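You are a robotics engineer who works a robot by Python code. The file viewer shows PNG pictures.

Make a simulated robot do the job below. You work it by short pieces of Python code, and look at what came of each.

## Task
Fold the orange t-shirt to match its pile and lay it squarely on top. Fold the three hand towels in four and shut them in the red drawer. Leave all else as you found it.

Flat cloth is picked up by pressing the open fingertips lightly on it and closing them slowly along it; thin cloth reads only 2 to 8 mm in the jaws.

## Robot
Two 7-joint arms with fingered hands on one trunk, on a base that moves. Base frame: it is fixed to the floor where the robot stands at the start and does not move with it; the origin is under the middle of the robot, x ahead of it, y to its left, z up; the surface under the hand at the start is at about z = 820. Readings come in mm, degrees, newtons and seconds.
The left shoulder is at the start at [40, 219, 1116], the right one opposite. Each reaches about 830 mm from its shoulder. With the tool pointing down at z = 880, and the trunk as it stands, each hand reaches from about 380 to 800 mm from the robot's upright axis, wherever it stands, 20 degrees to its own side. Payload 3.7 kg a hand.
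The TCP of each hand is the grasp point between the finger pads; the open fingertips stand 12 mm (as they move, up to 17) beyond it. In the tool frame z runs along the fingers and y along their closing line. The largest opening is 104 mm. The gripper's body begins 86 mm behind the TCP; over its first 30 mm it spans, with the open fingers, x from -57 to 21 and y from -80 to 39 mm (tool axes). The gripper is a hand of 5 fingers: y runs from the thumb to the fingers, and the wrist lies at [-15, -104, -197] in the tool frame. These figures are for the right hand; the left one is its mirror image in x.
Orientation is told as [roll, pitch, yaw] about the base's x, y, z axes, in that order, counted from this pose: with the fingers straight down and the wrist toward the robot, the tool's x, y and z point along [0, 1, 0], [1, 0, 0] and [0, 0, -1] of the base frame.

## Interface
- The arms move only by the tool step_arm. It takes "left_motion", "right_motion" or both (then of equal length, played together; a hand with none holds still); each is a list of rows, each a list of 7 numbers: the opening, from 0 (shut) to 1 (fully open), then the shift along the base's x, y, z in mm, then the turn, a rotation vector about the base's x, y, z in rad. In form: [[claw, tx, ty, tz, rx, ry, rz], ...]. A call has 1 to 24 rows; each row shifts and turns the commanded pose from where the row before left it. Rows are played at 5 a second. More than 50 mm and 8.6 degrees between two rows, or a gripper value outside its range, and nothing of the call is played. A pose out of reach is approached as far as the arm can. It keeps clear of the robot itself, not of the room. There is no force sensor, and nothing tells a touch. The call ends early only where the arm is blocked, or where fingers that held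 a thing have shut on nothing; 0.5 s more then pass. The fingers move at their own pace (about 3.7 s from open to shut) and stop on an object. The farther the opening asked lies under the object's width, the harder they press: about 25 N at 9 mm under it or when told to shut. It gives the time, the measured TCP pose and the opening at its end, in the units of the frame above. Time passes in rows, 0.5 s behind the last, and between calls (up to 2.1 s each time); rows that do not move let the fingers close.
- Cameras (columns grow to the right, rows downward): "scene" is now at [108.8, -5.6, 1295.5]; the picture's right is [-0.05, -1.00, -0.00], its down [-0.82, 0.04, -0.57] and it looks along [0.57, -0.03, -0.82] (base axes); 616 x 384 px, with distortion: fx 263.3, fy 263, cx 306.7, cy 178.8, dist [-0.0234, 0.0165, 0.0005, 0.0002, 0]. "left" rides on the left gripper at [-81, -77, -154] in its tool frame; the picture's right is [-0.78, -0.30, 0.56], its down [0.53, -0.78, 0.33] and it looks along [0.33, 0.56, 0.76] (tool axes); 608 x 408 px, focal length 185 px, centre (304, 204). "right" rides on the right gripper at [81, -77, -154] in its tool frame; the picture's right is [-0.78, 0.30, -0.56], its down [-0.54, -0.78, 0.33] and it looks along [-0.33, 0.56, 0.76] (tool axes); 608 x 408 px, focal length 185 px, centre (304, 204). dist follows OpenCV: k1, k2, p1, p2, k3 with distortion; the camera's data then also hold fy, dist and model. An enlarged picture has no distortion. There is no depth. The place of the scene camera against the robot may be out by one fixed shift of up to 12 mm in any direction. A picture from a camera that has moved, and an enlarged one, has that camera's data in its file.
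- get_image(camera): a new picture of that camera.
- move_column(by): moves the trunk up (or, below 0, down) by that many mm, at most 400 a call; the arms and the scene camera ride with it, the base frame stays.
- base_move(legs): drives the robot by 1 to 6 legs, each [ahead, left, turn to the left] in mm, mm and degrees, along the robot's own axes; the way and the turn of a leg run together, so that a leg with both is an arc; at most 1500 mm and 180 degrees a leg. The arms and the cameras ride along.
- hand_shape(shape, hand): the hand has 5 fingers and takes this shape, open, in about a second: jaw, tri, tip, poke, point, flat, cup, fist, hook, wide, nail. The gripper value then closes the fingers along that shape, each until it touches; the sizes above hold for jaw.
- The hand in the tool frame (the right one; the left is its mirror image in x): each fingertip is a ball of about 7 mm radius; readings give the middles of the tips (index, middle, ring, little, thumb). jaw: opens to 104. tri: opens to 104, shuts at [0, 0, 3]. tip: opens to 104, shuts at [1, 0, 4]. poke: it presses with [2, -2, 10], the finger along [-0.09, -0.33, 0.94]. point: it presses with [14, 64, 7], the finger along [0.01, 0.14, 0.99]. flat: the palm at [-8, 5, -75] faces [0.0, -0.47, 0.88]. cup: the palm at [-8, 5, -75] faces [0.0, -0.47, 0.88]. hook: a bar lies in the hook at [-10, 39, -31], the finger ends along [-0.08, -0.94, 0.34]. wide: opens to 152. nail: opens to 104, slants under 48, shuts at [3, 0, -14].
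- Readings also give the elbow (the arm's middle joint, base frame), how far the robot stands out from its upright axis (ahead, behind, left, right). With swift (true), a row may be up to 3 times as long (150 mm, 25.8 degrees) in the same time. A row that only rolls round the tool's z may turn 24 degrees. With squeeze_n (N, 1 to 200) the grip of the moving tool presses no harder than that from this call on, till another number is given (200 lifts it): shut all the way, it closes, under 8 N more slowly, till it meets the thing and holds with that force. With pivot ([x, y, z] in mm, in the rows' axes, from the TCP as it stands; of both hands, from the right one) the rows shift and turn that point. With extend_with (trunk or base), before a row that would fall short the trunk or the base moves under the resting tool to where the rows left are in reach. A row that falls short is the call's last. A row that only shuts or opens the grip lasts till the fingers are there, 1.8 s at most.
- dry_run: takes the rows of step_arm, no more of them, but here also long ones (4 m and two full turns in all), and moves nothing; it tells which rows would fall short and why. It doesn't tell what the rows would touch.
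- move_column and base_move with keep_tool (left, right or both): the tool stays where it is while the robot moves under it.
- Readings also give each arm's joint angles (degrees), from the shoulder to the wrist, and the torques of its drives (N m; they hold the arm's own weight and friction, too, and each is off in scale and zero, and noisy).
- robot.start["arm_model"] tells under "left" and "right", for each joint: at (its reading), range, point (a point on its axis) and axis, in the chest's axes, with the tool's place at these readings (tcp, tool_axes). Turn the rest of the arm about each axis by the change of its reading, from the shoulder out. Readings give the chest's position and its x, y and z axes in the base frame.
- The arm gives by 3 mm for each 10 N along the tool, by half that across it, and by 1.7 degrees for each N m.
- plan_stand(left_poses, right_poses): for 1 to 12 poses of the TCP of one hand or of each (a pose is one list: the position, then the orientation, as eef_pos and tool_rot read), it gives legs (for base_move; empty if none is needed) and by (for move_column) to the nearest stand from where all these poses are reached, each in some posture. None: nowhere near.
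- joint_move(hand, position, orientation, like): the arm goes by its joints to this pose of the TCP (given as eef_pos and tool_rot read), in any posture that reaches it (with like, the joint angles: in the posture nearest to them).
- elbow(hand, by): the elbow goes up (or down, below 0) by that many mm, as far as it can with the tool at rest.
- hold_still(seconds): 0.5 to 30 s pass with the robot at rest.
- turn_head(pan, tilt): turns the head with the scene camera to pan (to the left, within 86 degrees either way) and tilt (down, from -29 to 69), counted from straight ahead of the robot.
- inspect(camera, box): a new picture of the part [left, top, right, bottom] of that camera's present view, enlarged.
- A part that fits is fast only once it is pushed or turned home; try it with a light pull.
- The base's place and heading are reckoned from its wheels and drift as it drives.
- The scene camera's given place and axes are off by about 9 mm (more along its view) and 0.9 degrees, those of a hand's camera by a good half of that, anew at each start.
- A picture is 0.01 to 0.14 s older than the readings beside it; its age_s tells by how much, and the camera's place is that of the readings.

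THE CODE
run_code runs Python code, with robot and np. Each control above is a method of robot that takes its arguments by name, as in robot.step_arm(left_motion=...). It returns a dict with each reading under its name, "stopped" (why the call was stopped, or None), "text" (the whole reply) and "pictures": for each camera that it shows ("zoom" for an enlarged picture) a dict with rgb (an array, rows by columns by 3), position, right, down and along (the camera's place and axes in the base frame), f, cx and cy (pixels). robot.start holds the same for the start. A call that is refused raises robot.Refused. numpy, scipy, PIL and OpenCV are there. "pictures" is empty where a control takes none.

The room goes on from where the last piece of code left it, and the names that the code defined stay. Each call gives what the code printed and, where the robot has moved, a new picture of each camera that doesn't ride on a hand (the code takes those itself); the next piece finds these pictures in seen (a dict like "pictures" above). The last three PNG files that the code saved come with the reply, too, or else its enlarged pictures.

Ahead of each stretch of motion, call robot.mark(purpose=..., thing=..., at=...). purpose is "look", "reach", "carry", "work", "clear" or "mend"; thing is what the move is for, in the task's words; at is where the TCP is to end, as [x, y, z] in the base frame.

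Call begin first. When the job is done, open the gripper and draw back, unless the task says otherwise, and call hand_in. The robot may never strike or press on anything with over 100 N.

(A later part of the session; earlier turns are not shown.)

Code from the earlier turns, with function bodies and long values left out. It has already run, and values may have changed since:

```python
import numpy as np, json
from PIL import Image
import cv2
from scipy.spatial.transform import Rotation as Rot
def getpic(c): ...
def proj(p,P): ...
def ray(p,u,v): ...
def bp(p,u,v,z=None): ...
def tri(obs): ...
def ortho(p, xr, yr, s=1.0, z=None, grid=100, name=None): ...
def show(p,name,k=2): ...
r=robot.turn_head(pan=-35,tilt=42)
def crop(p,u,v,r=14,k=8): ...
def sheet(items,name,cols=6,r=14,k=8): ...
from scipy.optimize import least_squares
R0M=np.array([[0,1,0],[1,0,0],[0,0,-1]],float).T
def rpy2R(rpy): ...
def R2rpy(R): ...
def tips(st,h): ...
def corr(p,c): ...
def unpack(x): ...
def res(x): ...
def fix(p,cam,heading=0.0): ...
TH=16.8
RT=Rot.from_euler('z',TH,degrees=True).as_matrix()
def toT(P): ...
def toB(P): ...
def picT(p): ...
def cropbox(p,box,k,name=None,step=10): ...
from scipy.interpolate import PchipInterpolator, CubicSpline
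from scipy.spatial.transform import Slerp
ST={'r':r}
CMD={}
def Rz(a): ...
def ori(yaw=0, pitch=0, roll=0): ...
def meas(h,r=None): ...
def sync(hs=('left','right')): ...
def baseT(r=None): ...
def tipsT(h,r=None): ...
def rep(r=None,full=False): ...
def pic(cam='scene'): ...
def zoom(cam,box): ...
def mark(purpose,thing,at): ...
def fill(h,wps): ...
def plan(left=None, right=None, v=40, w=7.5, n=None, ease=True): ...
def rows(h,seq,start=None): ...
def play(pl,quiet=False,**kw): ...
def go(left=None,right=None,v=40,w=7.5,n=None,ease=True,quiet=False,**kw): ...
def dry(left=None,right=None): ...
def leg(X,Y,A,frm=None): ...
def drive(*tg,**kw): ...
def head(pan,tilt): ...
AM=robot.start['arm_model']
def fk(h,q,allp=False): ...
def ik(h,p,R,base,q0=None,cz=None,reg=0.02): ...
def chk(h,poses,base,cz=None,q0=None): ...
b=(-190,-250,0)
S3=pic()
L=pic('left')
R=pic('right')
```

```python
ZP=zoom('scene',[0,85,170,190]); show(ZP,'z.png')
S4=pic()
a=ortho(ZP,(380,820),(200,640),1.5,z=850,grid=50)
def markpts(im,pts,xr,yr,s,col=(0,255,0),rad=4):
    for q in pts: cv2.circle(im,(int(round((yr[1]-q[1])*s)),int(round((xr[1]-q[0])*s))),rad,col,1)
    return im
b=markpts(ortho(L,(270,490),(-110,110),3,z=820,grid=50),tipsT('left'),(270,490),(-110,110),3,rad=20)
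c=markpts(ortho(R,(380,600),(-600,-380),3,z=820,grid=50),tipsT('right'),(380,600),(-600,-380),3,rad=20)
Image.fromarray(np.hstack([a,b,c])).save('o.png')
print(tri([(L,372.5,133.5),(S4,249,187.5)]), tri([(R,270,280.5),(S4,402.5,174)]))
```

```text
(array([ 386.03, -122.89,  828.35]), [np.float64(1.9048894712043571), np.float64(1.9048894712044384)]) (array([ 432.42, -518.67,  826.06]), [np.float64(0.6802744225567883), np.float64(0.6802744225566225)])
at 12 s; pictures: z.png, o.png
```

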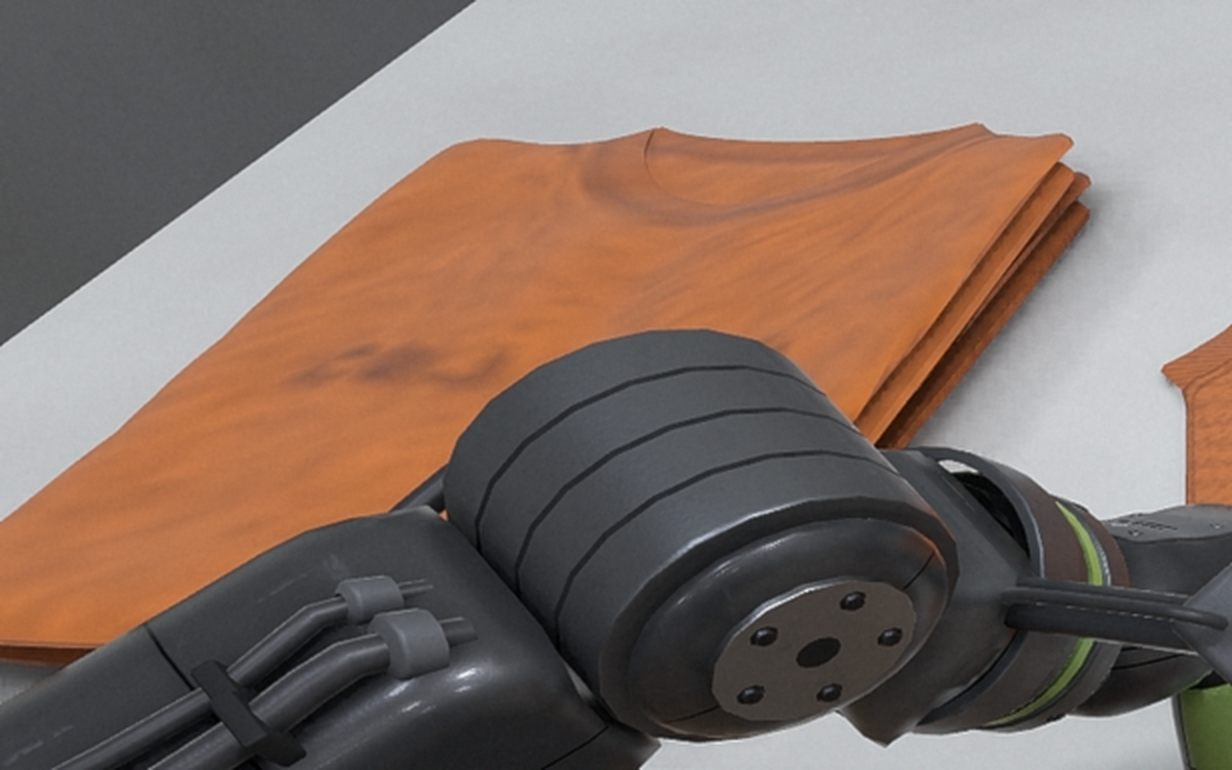

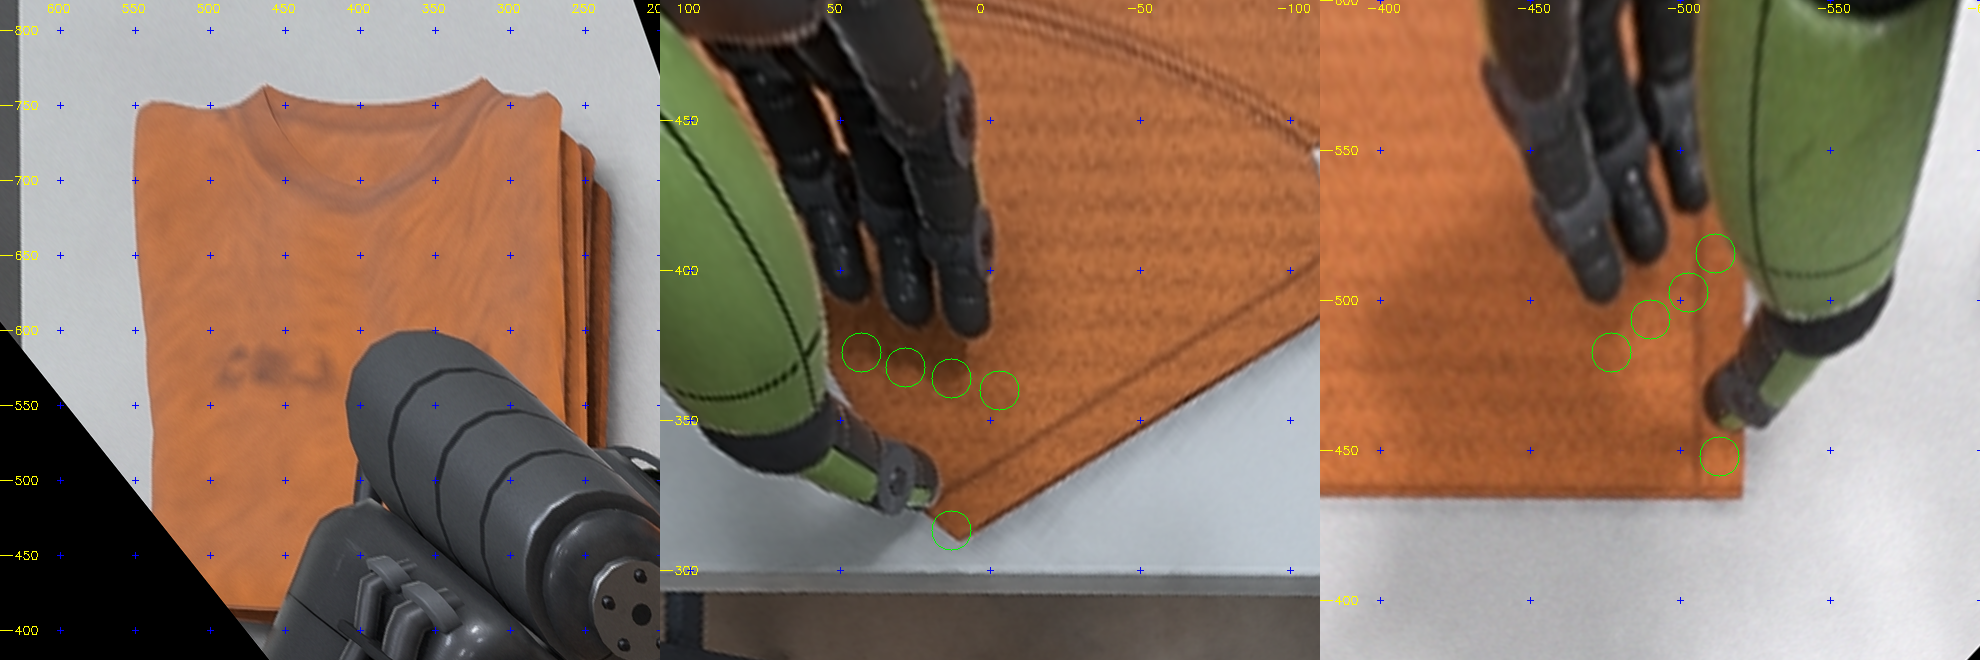

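```python
sync()
mark('reach','orange t-shirt: near sleeve tip and hem corner',(343,3,832))
go(left=[((343,3,836),ori(-12))],right=[((466,-495,836),ori(40))],n=2); rep(full=True)
go(left=[((343,3,832),)],right=[((466,-495,832),)],n=1,quiet=True); rep(full=True)
```

```text
t 12.7 stopped: None base [-170.78 -250.11   -0.3 ] chest z 1114.5
  left T [342.5   3.5 836. ] rpy [  0.2   0.1 -12.3] err [-0.5  0.5  0. ] w 33.1 tipz [831.9 831.5 836.6 847.4 832.8] elb [  19.  227. 1005.]
  right T [ 466.  -495.2  835.7] rpy [ 0.2 -0.1 40.2] err [-0.  -0.2 -0.3] w 33.7 tipz [832.3 832.3 835.3 847.4 832.6] elb [ 109. -623.  981.]
t 12.7 stopped: None base [-170.78 -250.11   -0.3 ] chest z 1114.5
  left T [342.5   3.5 836. ] rpy [  0.2   0.1 -12.3] err [-0.5  0.5  0. ] w 33.1 tipz [831.9 831.5 836.6 847.4 832.8] elb [  19.  227. 1005.]
    q [49.6, 57.5, -53.5, 109.1, 50.5, -66.0, 34.7] tq [11.67, 4.29, 6.05, 1.83, -0.58, 0.65, 0.1] tips [[-5.7, 24.1, 4.0], [10.6, 24.6, 4.5], [26.6, 25.0, -0.6], [41.9, 27.1, -11.3], [0.3, -25.0, 3.2]]
  right T [ 466.  -495.2  835.7] rpy [ 0.2 -0.1 40.2] err [-0.  -0.2 -0.3] w 33.7 tipz [832.3 832.3 835.3 847.4 832.6] elb [ 109. -623.  981.]
    q [57.9, 31.0, -37.8, 61.7, 66.5, -70.1, -28.6] tq [18.39, 3.01, 4.11, 4.53, 0.36, 0.59, 0.04] tips [[5.5, 24.6, 3.5], [-11.2, 24.7, 3.4], [-26.8, 23.4, 0.3], [-42.4, 27.8, -11.8], [0.2, -25.1, 3.1]]
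t 13.2 stopped: None base [-170.78 -250.11   -0.3 ] chest z 1114.5
  left T [342.8   2.8 833.4] rpy [  0.2   0.  -12.3] err [-0.2 -0.2  1.4] w 33.1 tipz [829.4 828.9 834.1 844.8 830.2] elb [  19.  227. 1004.]
    q [49.3, 57.4, -53.6, 108.9, 50.1, -65.6, 34.7] tq [9.92, 4.53, 5.37, 0.98, -0.53, 0.44, 0.0] tips [[-5.7, 24.1, 4.0], [10.6, 24.6, 4.5], [26.6, 25.0, -0.6], [41.9, 27.1, -11.3], [0.3, -25.0, 3.2]]
  right T [ 465.8 -495.1  832.9] rpy [ 0.2 -0.1 40.2] err [-0.2 -0.1  0.9] w 33.7 tipz [829.5 829.5 832.5 844.6 829.8] elb [ 109. -623.  980.]
    q [57.7, 30.9, -37.8, 61.5, 66.4, -69.8, -28.9] tq [18.14, 2.46, 3.88, 4.31, 0.39, 0.61, -0.04] tips [[5.5, 24.6, 3.5], [-11.2, 24.7, 3.4], [-26.8, 23.4, 0.3], [-42.4, 27.8, -11.8], [0.2, -25.1, 3.1]]
at 13 s; pictures: scene
```

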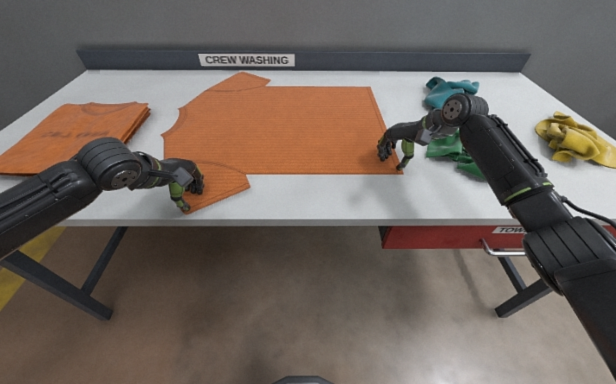

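```python
go(left=[((343,3,831),)],right=[((466,-495,829),)],n=1,quiet=True); rep(full=True)
```

```text
t 14.0 stopped: None base [-170.78 -250.11   -0.3 ] chest z 1114.5
  left T [343.    2.9 833.2] rpy [  0.2  -0.1 -12.3] err [-0.  -0.1  2.2] w 35.8 tipz [829.2 828.8 833.9 844.7 831.4] elb [  18.  227. 1003.]
    q [49.2, 57.3, -53.6, 108.7, 50.0, -65.4, 34.7] tq [10.14, 4.57, 5.23, 0.64, -0.54, 0.38, 0.0] tips [[-5.7, 24.1, 4.0], [10.6, 24.6, 4.5], [26.6, 25.0, -0.6], [41.9, 27.1, -11.3], [0.3, -25.3, 1.8]]
  right T [ 466.  -495.   831.1] rpy [ 0.1 -0.2 40.2] err [ 0.  -0.   2.1] w 34.2 tipz [827.7 827.5 830.8 842.9 827.9] elb [ 109. -622.  979.]
    q [57.6, 30.8, -37.7, 61.3, 66.4, -69.5, -29.1] tq [16.45, 2.25, 3.01, 3.3, 0.28, 0.33, 0.0] tips [[5.5, 24.6, 3.5], [-11.3, 23.6, 3.7], [-26.8, 23.4, 0.3], [-42.4, 27.8, -11.8], [0.2, -25.1, 3.1]]
at 14 s; pictures: scene
```

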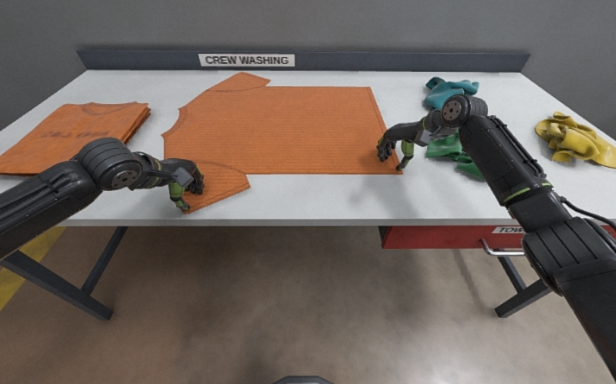

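```python
def close(hs,n=8,g1=0.0,hold=2,**kw):
    pl={h:[(CMD[h][0],CMD[h][1],CMD[h][2]+(g1-CMD[h][2])*min(1,(i+1)/n)) for i in range(n+hold)] for h in hs}
    return play(pl,quiet=True,**kw)
def tipbox(h,half=70):
    c=(304+(15 if h=='left' else -15),235); return [c[0]-half*1.5,c[1]-half,c[0]+half*1.5,c[1]+half]
def handviews(name='h.png',half=65,hs=('left','right')):
    Z=[zoom(h,tipbox(h,half)) for h in hs]; Image.fromarray(np.hstack([z['rgb'] for z in Z])).save(name); return Z
mark('work','orange t-shirt: pinch near side',(343,3,831))
close(['left','right']); rep(full=True); _=handviews()
```

```text
t 16.7 stopped: None base [-170.78 -250.11   -0.3 ] chest z 1114.5
  left T [342.7   2.6 833.2] rpy [  0.1  -0.1 -12.4] err [-0.3 -0.4  2.2] w 2.3 tipz [829.4 830.6 833.1 845.6 835.5] elb [  18.  227. 1003.]
    q [49.2, 57.3, -53.6, 108.7, 50.1, -65.4, 34.7] tq [9.87, 5.1, 4.58, 0.18, -0.81, 0.11, -0.03] tips [[-2.7, 11.0, 3.8], [10.4, 3.2, 2.6], [27.4, 4.2, 0.2], [43.6, 4.5, -12.3], [2.1, 1.5, -2.3]]
  right T [ 465.5 -494.9  830.1] rpy [ 0.2 -0.2 40.2] err [-0.5  0.1  1.1] w 7.1 tipz [827.  829.  830.2 841.8 830.9] elb [ 109. -622.  979.]
    q [57.5, 30.7, -37.7, 61.1, 66.5, -69.5, -29.2] tq [16.84, 3.3, 3.63, 3.17, 0.01, 0.39, -0.07] tips [[3.3, 10.8, 3.1], [-10.5, 7.6, 1.1], [-27.2, 5.5, -0.2], [-42.6, 7.8, -11.8], [1.0, -0.9, -0.8]]
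at 17 s; pictures: scene, h.png
```

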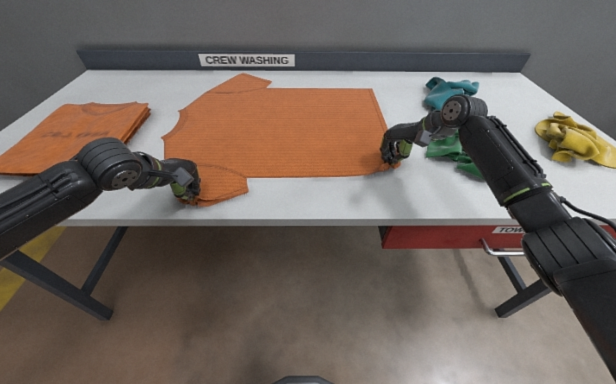

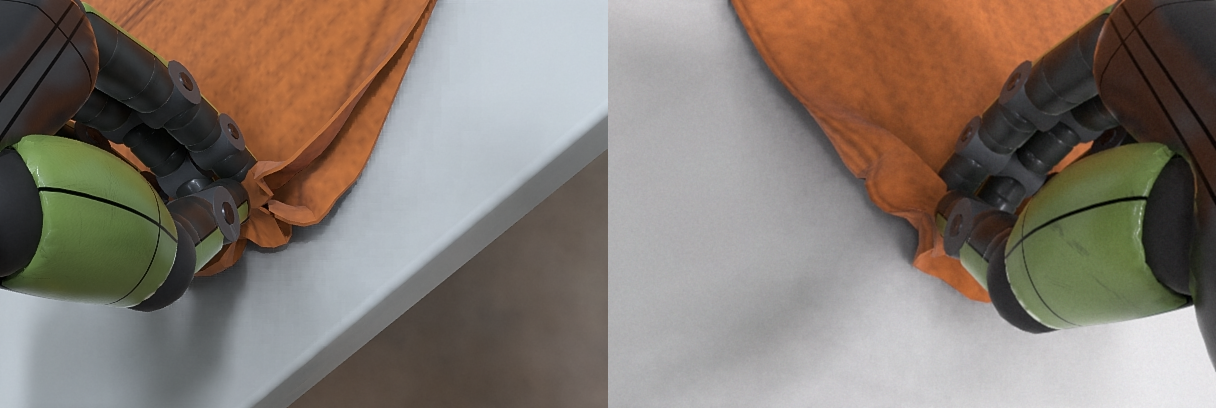

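```python
mark('work','orange t-shirt: draw it nearer for the folds',(140,3,862))
go(left=[((335,3,850),),((280,3,860),)],right=[((458,-495,848),),((403,-495,856),)],v=18)
_=handviews(half=110)
S=pic(); _=ortho(S,(200,1150),(-650,300),1.0,z=822,name='o.png')
```

```text
t 18.6 stopped: None base [-170.78 -250.11   -0.3 ] chest z 1115.2
  left T [279.6   3.2 859.6] rpy [  0.1   0.  -12.3] err [-0.4  0.2 -0.4] w 0.0 tipz [854.2 857.1 858.7 870.7 861.7] elb [ -19.  254. 1028.]
  right T [ 402.7 -495.1  856.6] rpy [ 0.1 -0.1 40.2] err [-0.3 -0.1  0.6] w 0.4 tipz [852.9 855.  855.7 868.  859.8] elb [  65. -669.  971.]
at 19 s; pictures: scene, h.png, o.png
```

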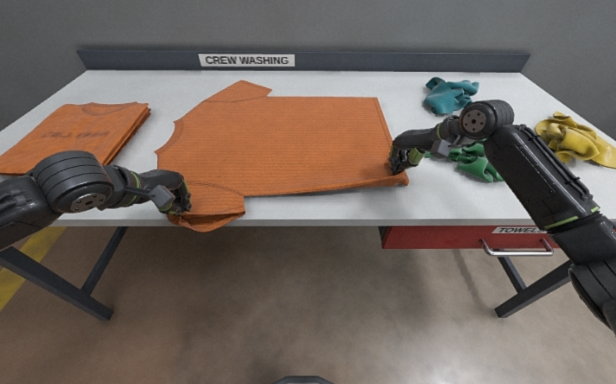

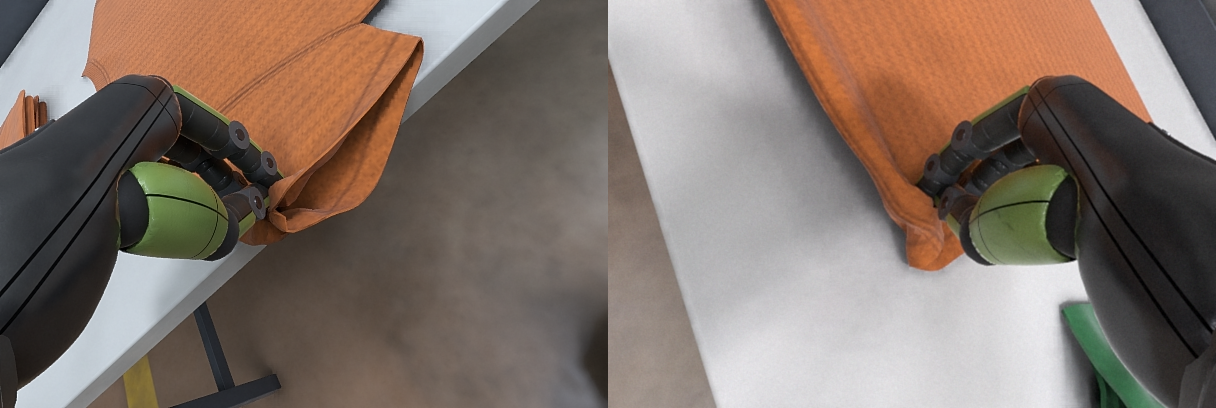

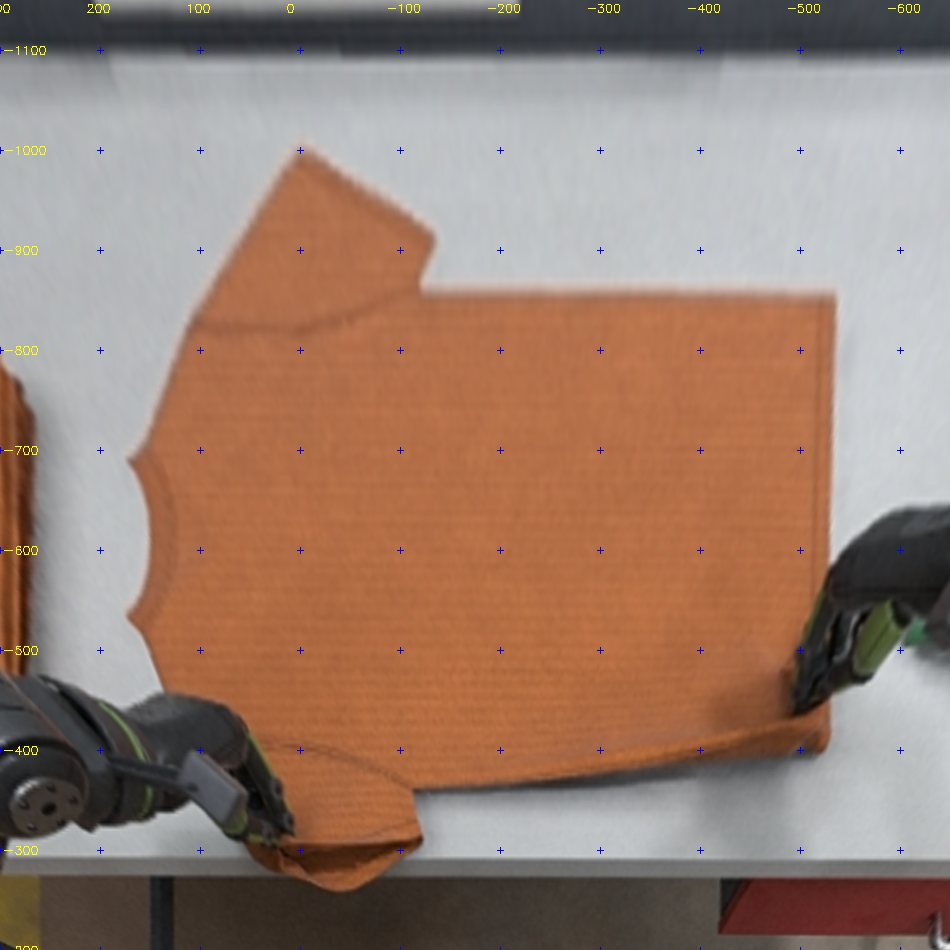

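```python
go(left=[((152,3,866),ori(-14,10))],right=[((277,-495,860),)],v=22)
_=handviews(half=110)
S=pic(); _=ortho(S,(100,1050),(-650,300),1.0,z=822,name='o.png')
```

```text
t 21.9 stopped: None base [-170.78 -250.11   -0.3 ] chest z 1115.0
  left T [151.6   2.7 865.8] rpy [  0.  10. -14.] err [-0.4 -0.3 -0.2] w 0.0 tipz [859.1 863.2 865.  876.2 866.8] elb [ -73.  279. 1073.]
  right T [ 276.7 -495.3  860.8] rpy [-0.  -0.1 40.2] err [-0.3 -0.3  0.8] w 0.0 tipz [857.8 859.  859.9 873.5 865.5] elb [ -28. -734.  979.]
at 22 s; pictures: scene, h.png, o.png
```

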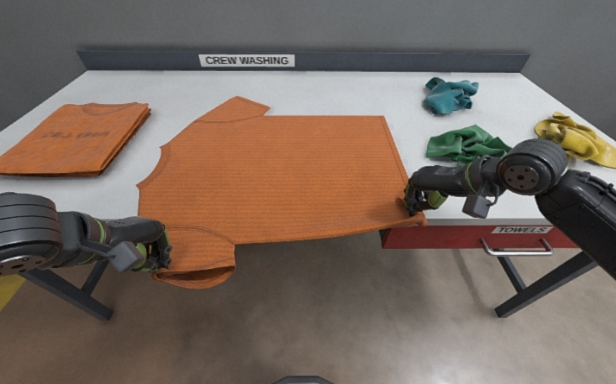

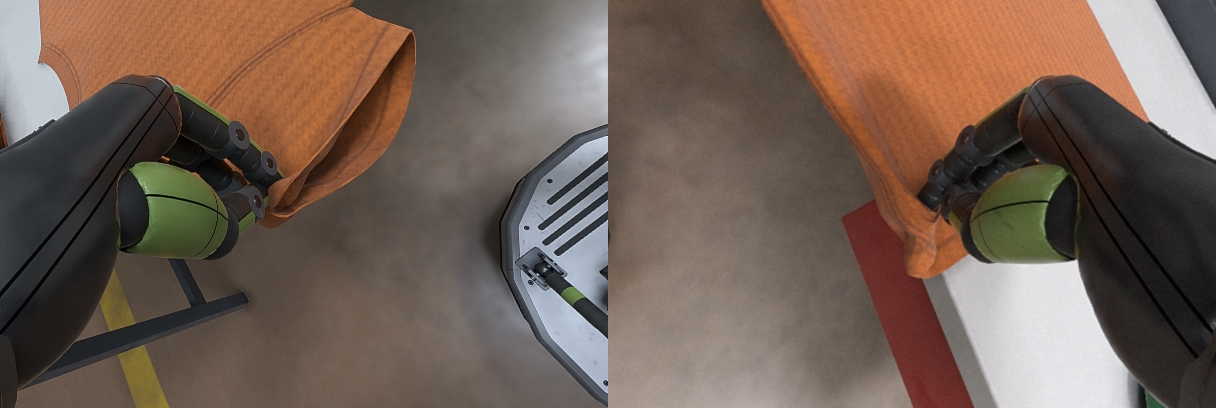

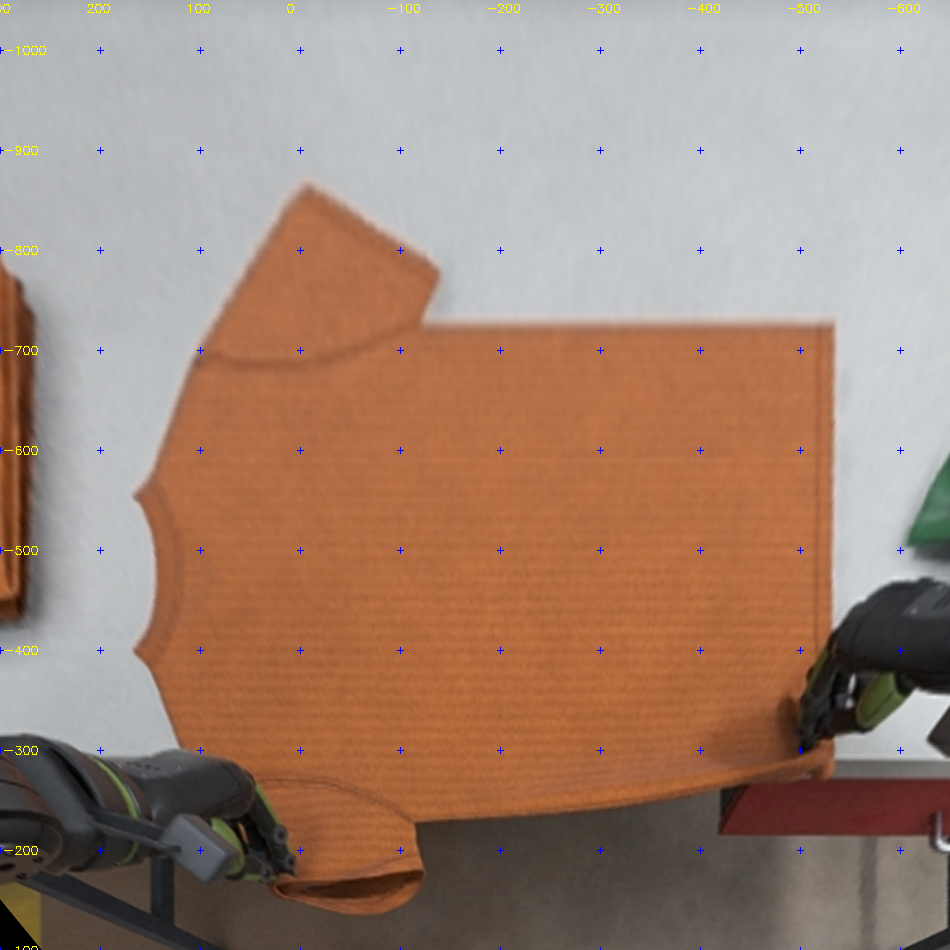

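```python
def Ry(a): return Rot.from_euler('y',a,degrees=True).as_matrix()
def Rx(a): return Rot.from_euler('x',a,degrees=True).as_matrix()
mark('work','orange t-shirt: fold near side in',(520,-5,850))
Lw=[];Rw=[]
for ph in (35,60,90,120,148):
    c,s_=np.cos(np.radians(ph)),np.sin(np.radians(ph))
    Lw.append(((337-186*c,3-9*min(1,ph/90),838+0.93*186*s_),ori(-14,10-8*ph/150)))
    Rw.append(((337-66*c+ (6 if ph>90 else 0),-497,846+0.9*62*s_),Ry(22*ph/150)@ori(40)))
go(left=Lw,right=Rw,v=26)
_=handviews(half=130)
S=pic(); Z=zoom('scene',[120,70,460,280]); show(Z,'z.png')
```

```text
t 26.3 stopped: None base [-170.78 -250.11   -0.3 ] chest z 1115.9
  left T [494.4  -5.9 929.6] rpy [ -0.    2.1 -14.4] err [-0.3  0.1 -0.1] w 0.0 tipz [924.1 927.  928.7 940.5 932.4] elb [ 136.  129. 1050.]
  right T [ 399.1 -497.6  876.4] rpy [14.7 16.3 42.5] err [ 0.1 -0.6  0.8] w 0.0 tipz [874.4 870.6 868.6 876.7 877.2] elb [ 124. -625. 1016.]
at 27 s; pictures: scene, h.png, z.png
```

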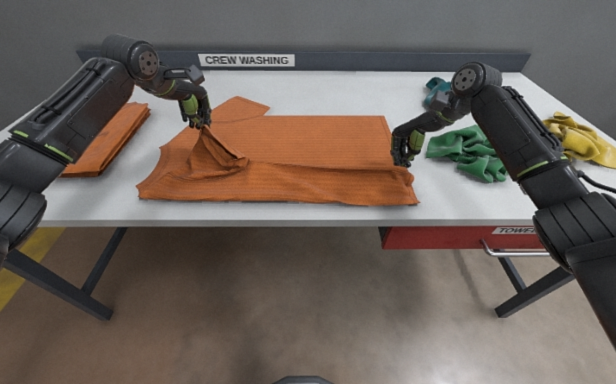

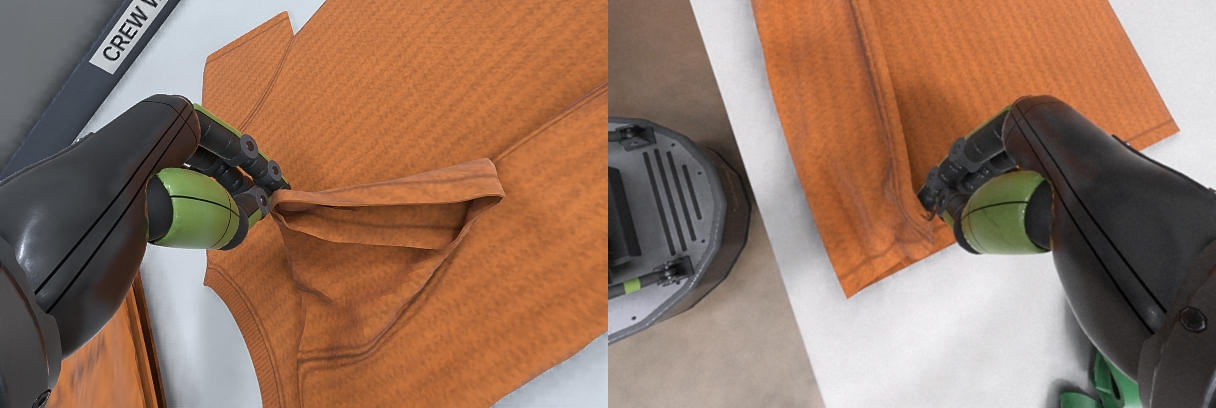

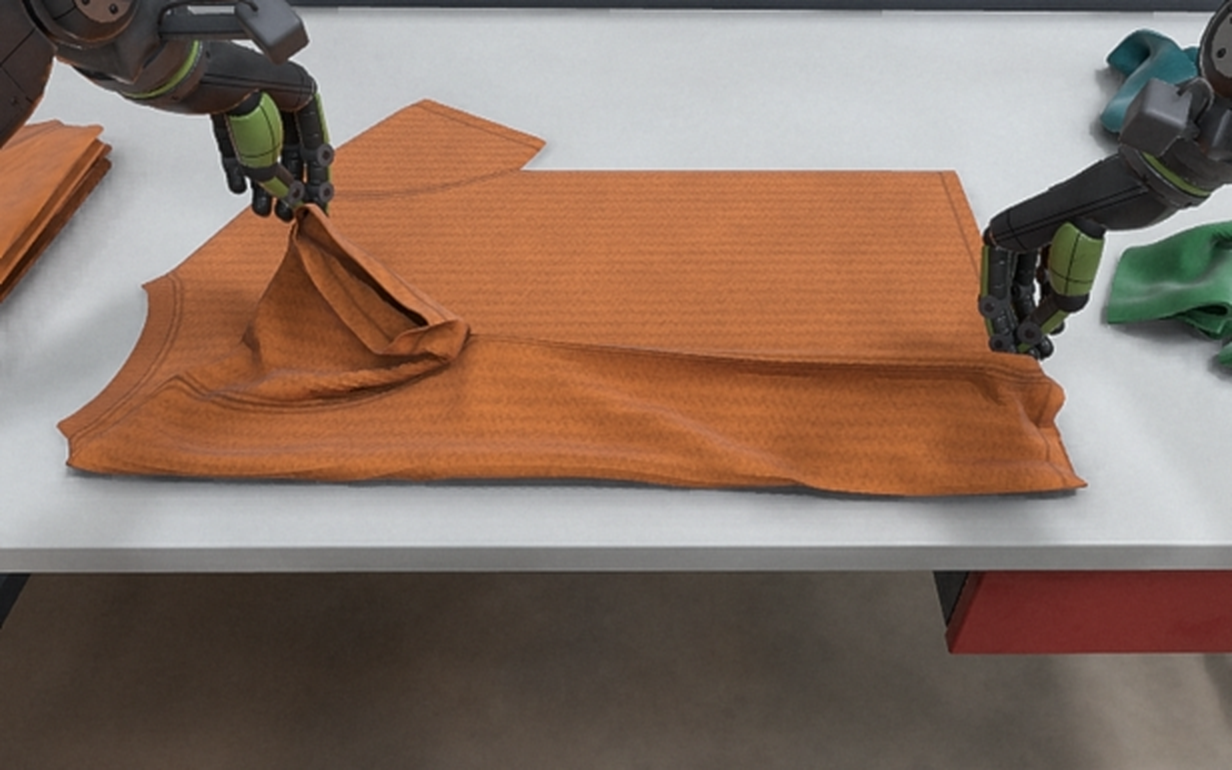

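```python
_=ortho(Z,(250,900),(-620,240),1.5,z=828,grid=50,name='o.png')
```

```text
at 27 s; pictures: o.png
```

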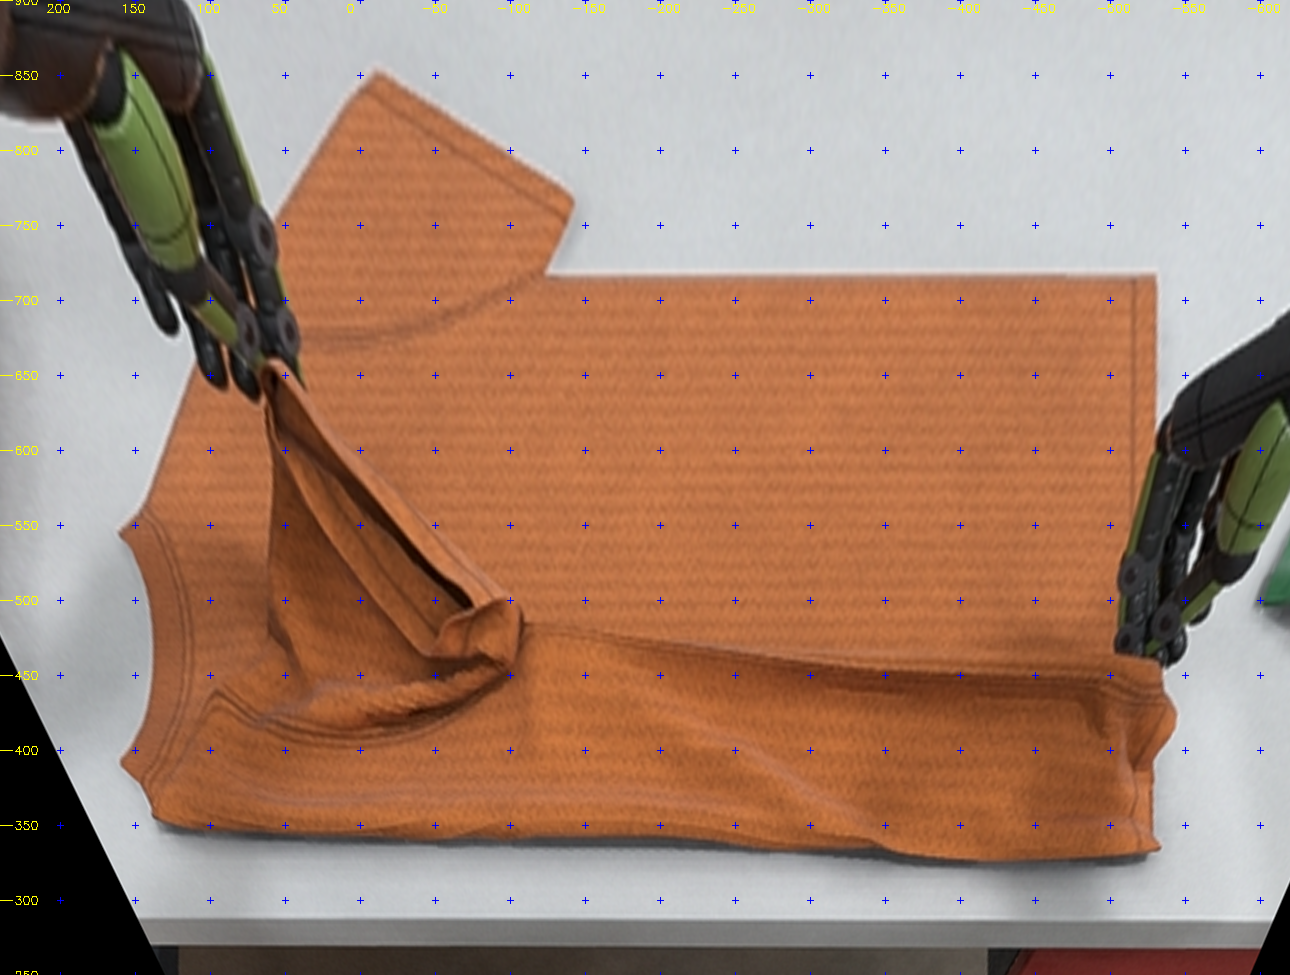

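```python
go(left=[((522,-8,890),ori(-14,1)),((543,-10,850),ori(-14,0))],right=[((416,-498,866),),((429,-499,852),)],v=20)
_=handviews(half=130)
Z=zoom('scene',[120,70,460,280]); _=ortho(Z,(250,900),(-620,240),1.5,z=828,grid=50,name='o.png')
```

```text
t 29.3 stopped: None base [-170.78 -250.11   -0.3 ] chest z 1115.8
  left T [542.9 -10.3 849.3] rpy [  0.3   0.1 -14.3] err [-0.1 -0.3 -0.7] w 0.0 tipz [843.9 847.2 848.5 860.5 852.4] elb [ 154.   81. 1029.]
  right T [ 429.2 -499.8  852.8] rpy [14.8 16.2 42.5] err [ 0.2 -0.8  0.8] w 0.0 tipz [850.8 847.  845.  853.1 853.6] elb [ 143. -596. 1027.]
at 30 s; pictures: scene, h.png, o.png
```

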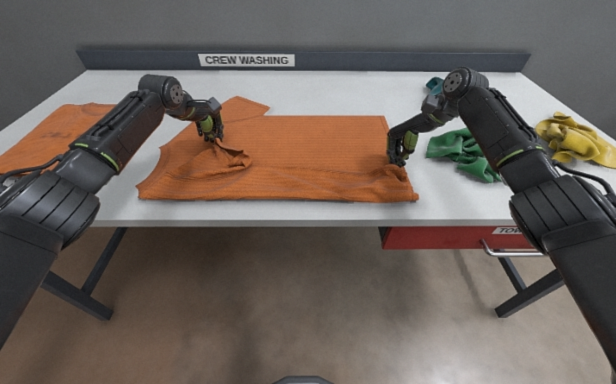

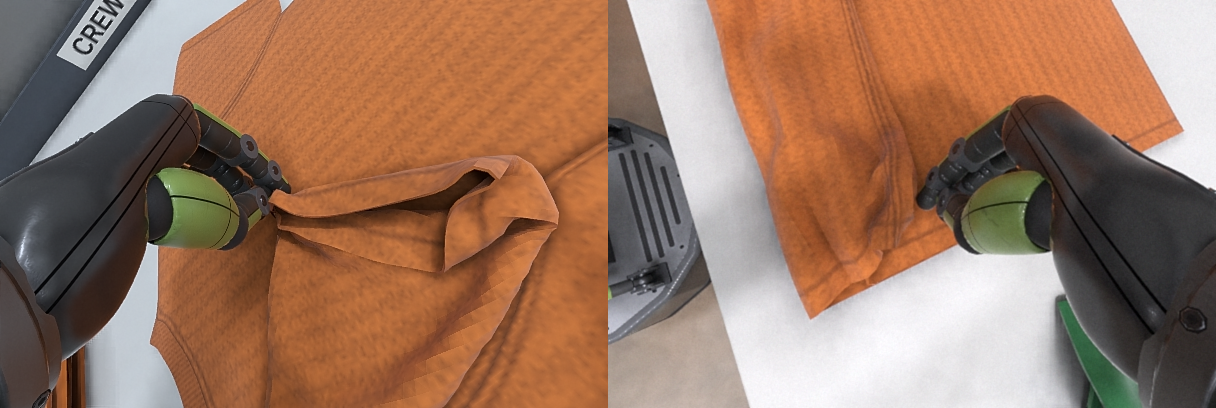

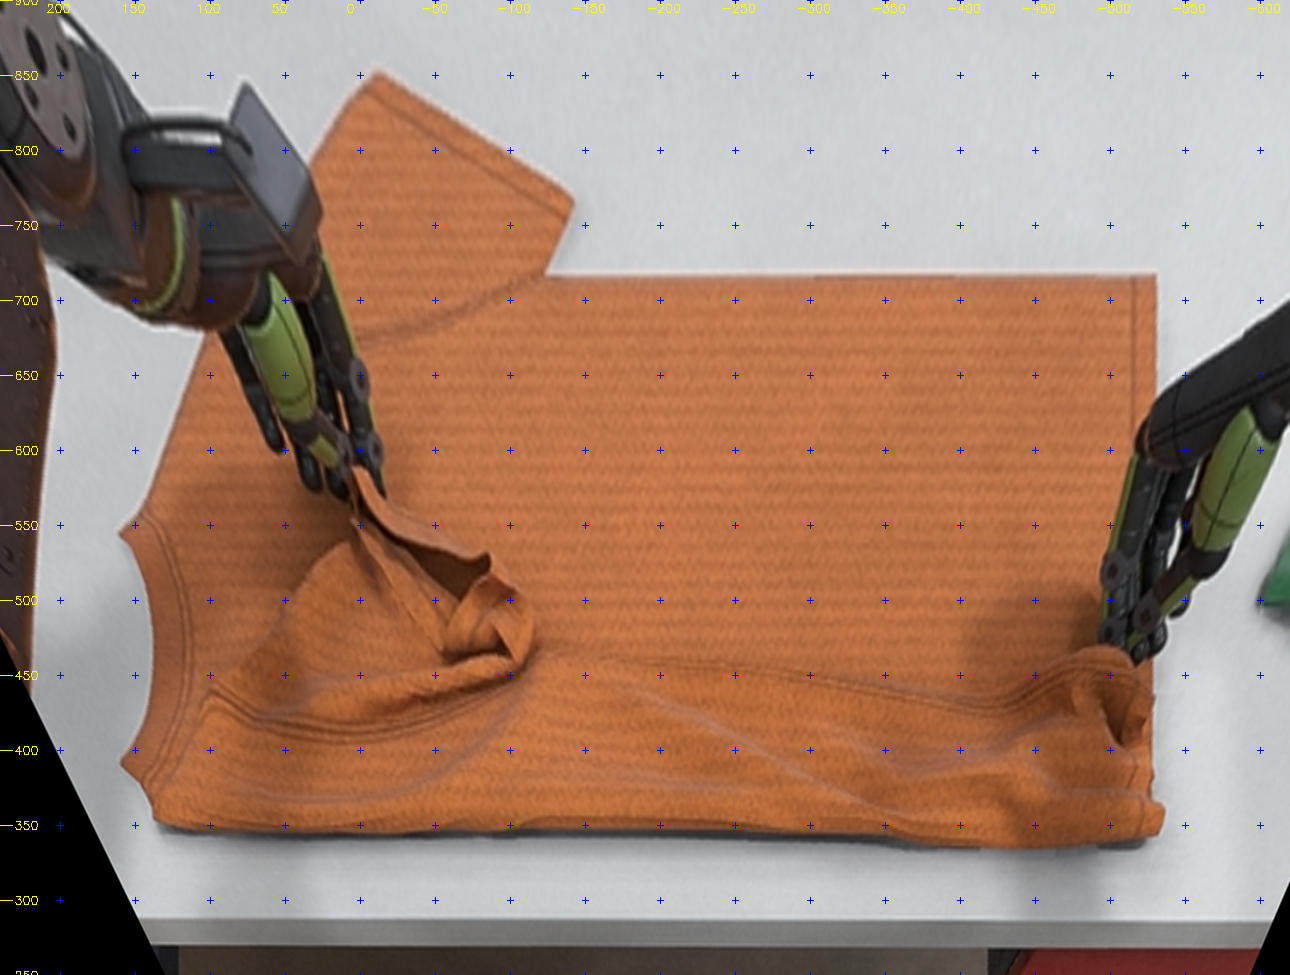

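```python
_=handviews(half=50); rep(full=True)
Z2=zoom('scene',[350,120,450,220]); show(Z2,'z.png')
```

```text
t 29.3 stopped: None base [-170.78 -250.11   -0.3 ] chest z 1115.8
  left T [542.9 -10.3 849.3] rpy [  0.3   0.1 -14.3] err [-0.1 -0.3 -0.7] w 0.0 tipz [843.9 847.2 848.5 860.5 852.4] elb [ 154.   81. 1029.]
    q [70.5, 23.7, -52.9, 44.6, 57.1, -59.0, -1.0] tq [19.67, 1.77, 3.88, 2.92, -0.13, 0.78, 0.08] tips [[-10.5, 6.9, 5.3], [12.0, 2.8, 2.2], [27.3, -0.3, 0.9], [43.6, 2.5, -11.0], [0.5, 7.9, -3.1]]
  right T [ 429.2 -499.8  852.8] rpy [14.8 16.2 42.5] err [ 0.2 -0.8  0.8] w 0.0 tipz [850.8 847.  845.  853.1 853.6] elb [ 143. -596. 1027.]
    q [69.2, 25.6, -42.8, 43.7, 71.6, -89.1, -28.0] tq [19.02, 1.91, 3.16, 4.18, 0.51, 0.19, 0.01] tips [[7.2, 3.4, 3.0], [-11.9, 4.4, 1.8], [-26.7, 1.6, 0.9], [-41.8, 4.5, -12.7], [-1.4, 11.6, -4.7]]
at 30 s; pictures: h.png, z.png
```

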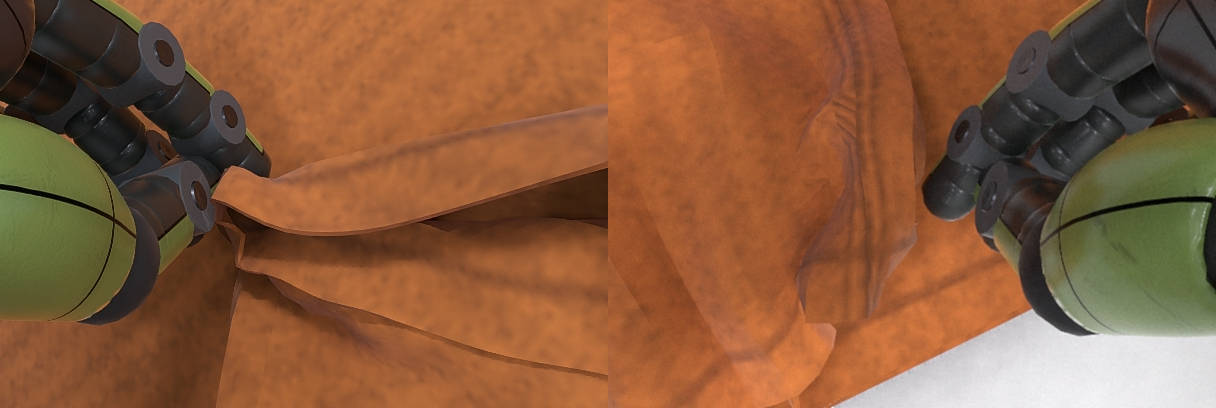

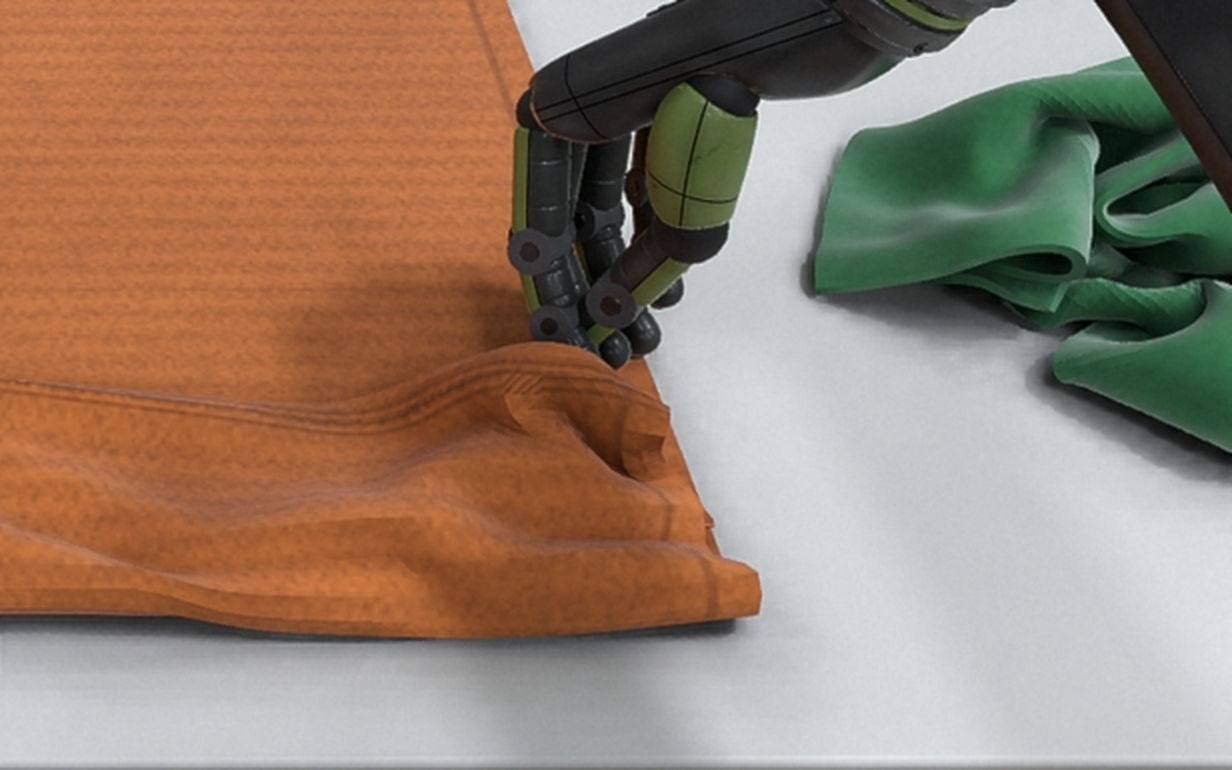

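```python
mark('clear','orange t-shirt',(575,-10,930))
pl=plan(left=[((562,-14,850),None,0.3),((578,-16,862),None,0.4),((580,0,930),None,0.4)],right=[((447,-490,860),None,0.3),((460,-490,880),None,0.4),((480,-500,930),ori(20),0.4)],v=12,n=1)
def seq(h,wps): return fill(h,wps)[1:]
def lin(h,segs):
    # segs: (pos,R,g,n rows)
    p,R,g=CMD[h]; out=[]
    for p2,R2,g2,n in segs:
        p2=p if p2 is None else np.array(p2,float); R2=R if R2 is None else R2; g2=g if g2 is None else g2
        sl=Slerp([0,1],Rot.from_matrix([R,R2]))
        for i in range(1,n+1): out.append((p+(p2-p)*i/n,sl(i/n).as_matrix(),g+(g2-g)*i/n))
        p,R,g=p2,R2,g2
    return out
play({'left':lin('left',[((563,-15,850),None,0.36,6),((578,-17,864),None,0.4,2),((590,0,935),None,0.4,3)]),
      'right':lin('right',[((452,-485,866),None,0.36,6),((465,-485,885),Ry(14)@ori(34),0.4,2),((490,-495,935),ori(25),0.4,3)])})
_=handviews(half=130)
Z=zoom('scene',[120,70,460,280]); _=ortho(Z,(250,900),(-620,240),1.5,z=828,grid=50,name='o.png')
```

```text
t 31.8 stopped: None base [-170.78 -250.11   -0.3 ] chest z 1114.6
  left T [576.9 -16.8 861.5] rpy [  0.3   0.1 -14.5] err [-13.1 -16.8 -73.5] w 41.3 tipz [857.7 857.4 862.4 874.8 858.8] elb [ 184.   -5. 1090.]
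  right T [ 465.6 -485.5  885.2] rpy [ 8.5 11.4 35.2] err [-24.4   9.5 -49.8] w 41.9 tipz [876.5 873.6 875.4 884.8 888. ] elb [ 148. -591. 1037.]
at 32 s; pictures: scene, h.png, o.png
```

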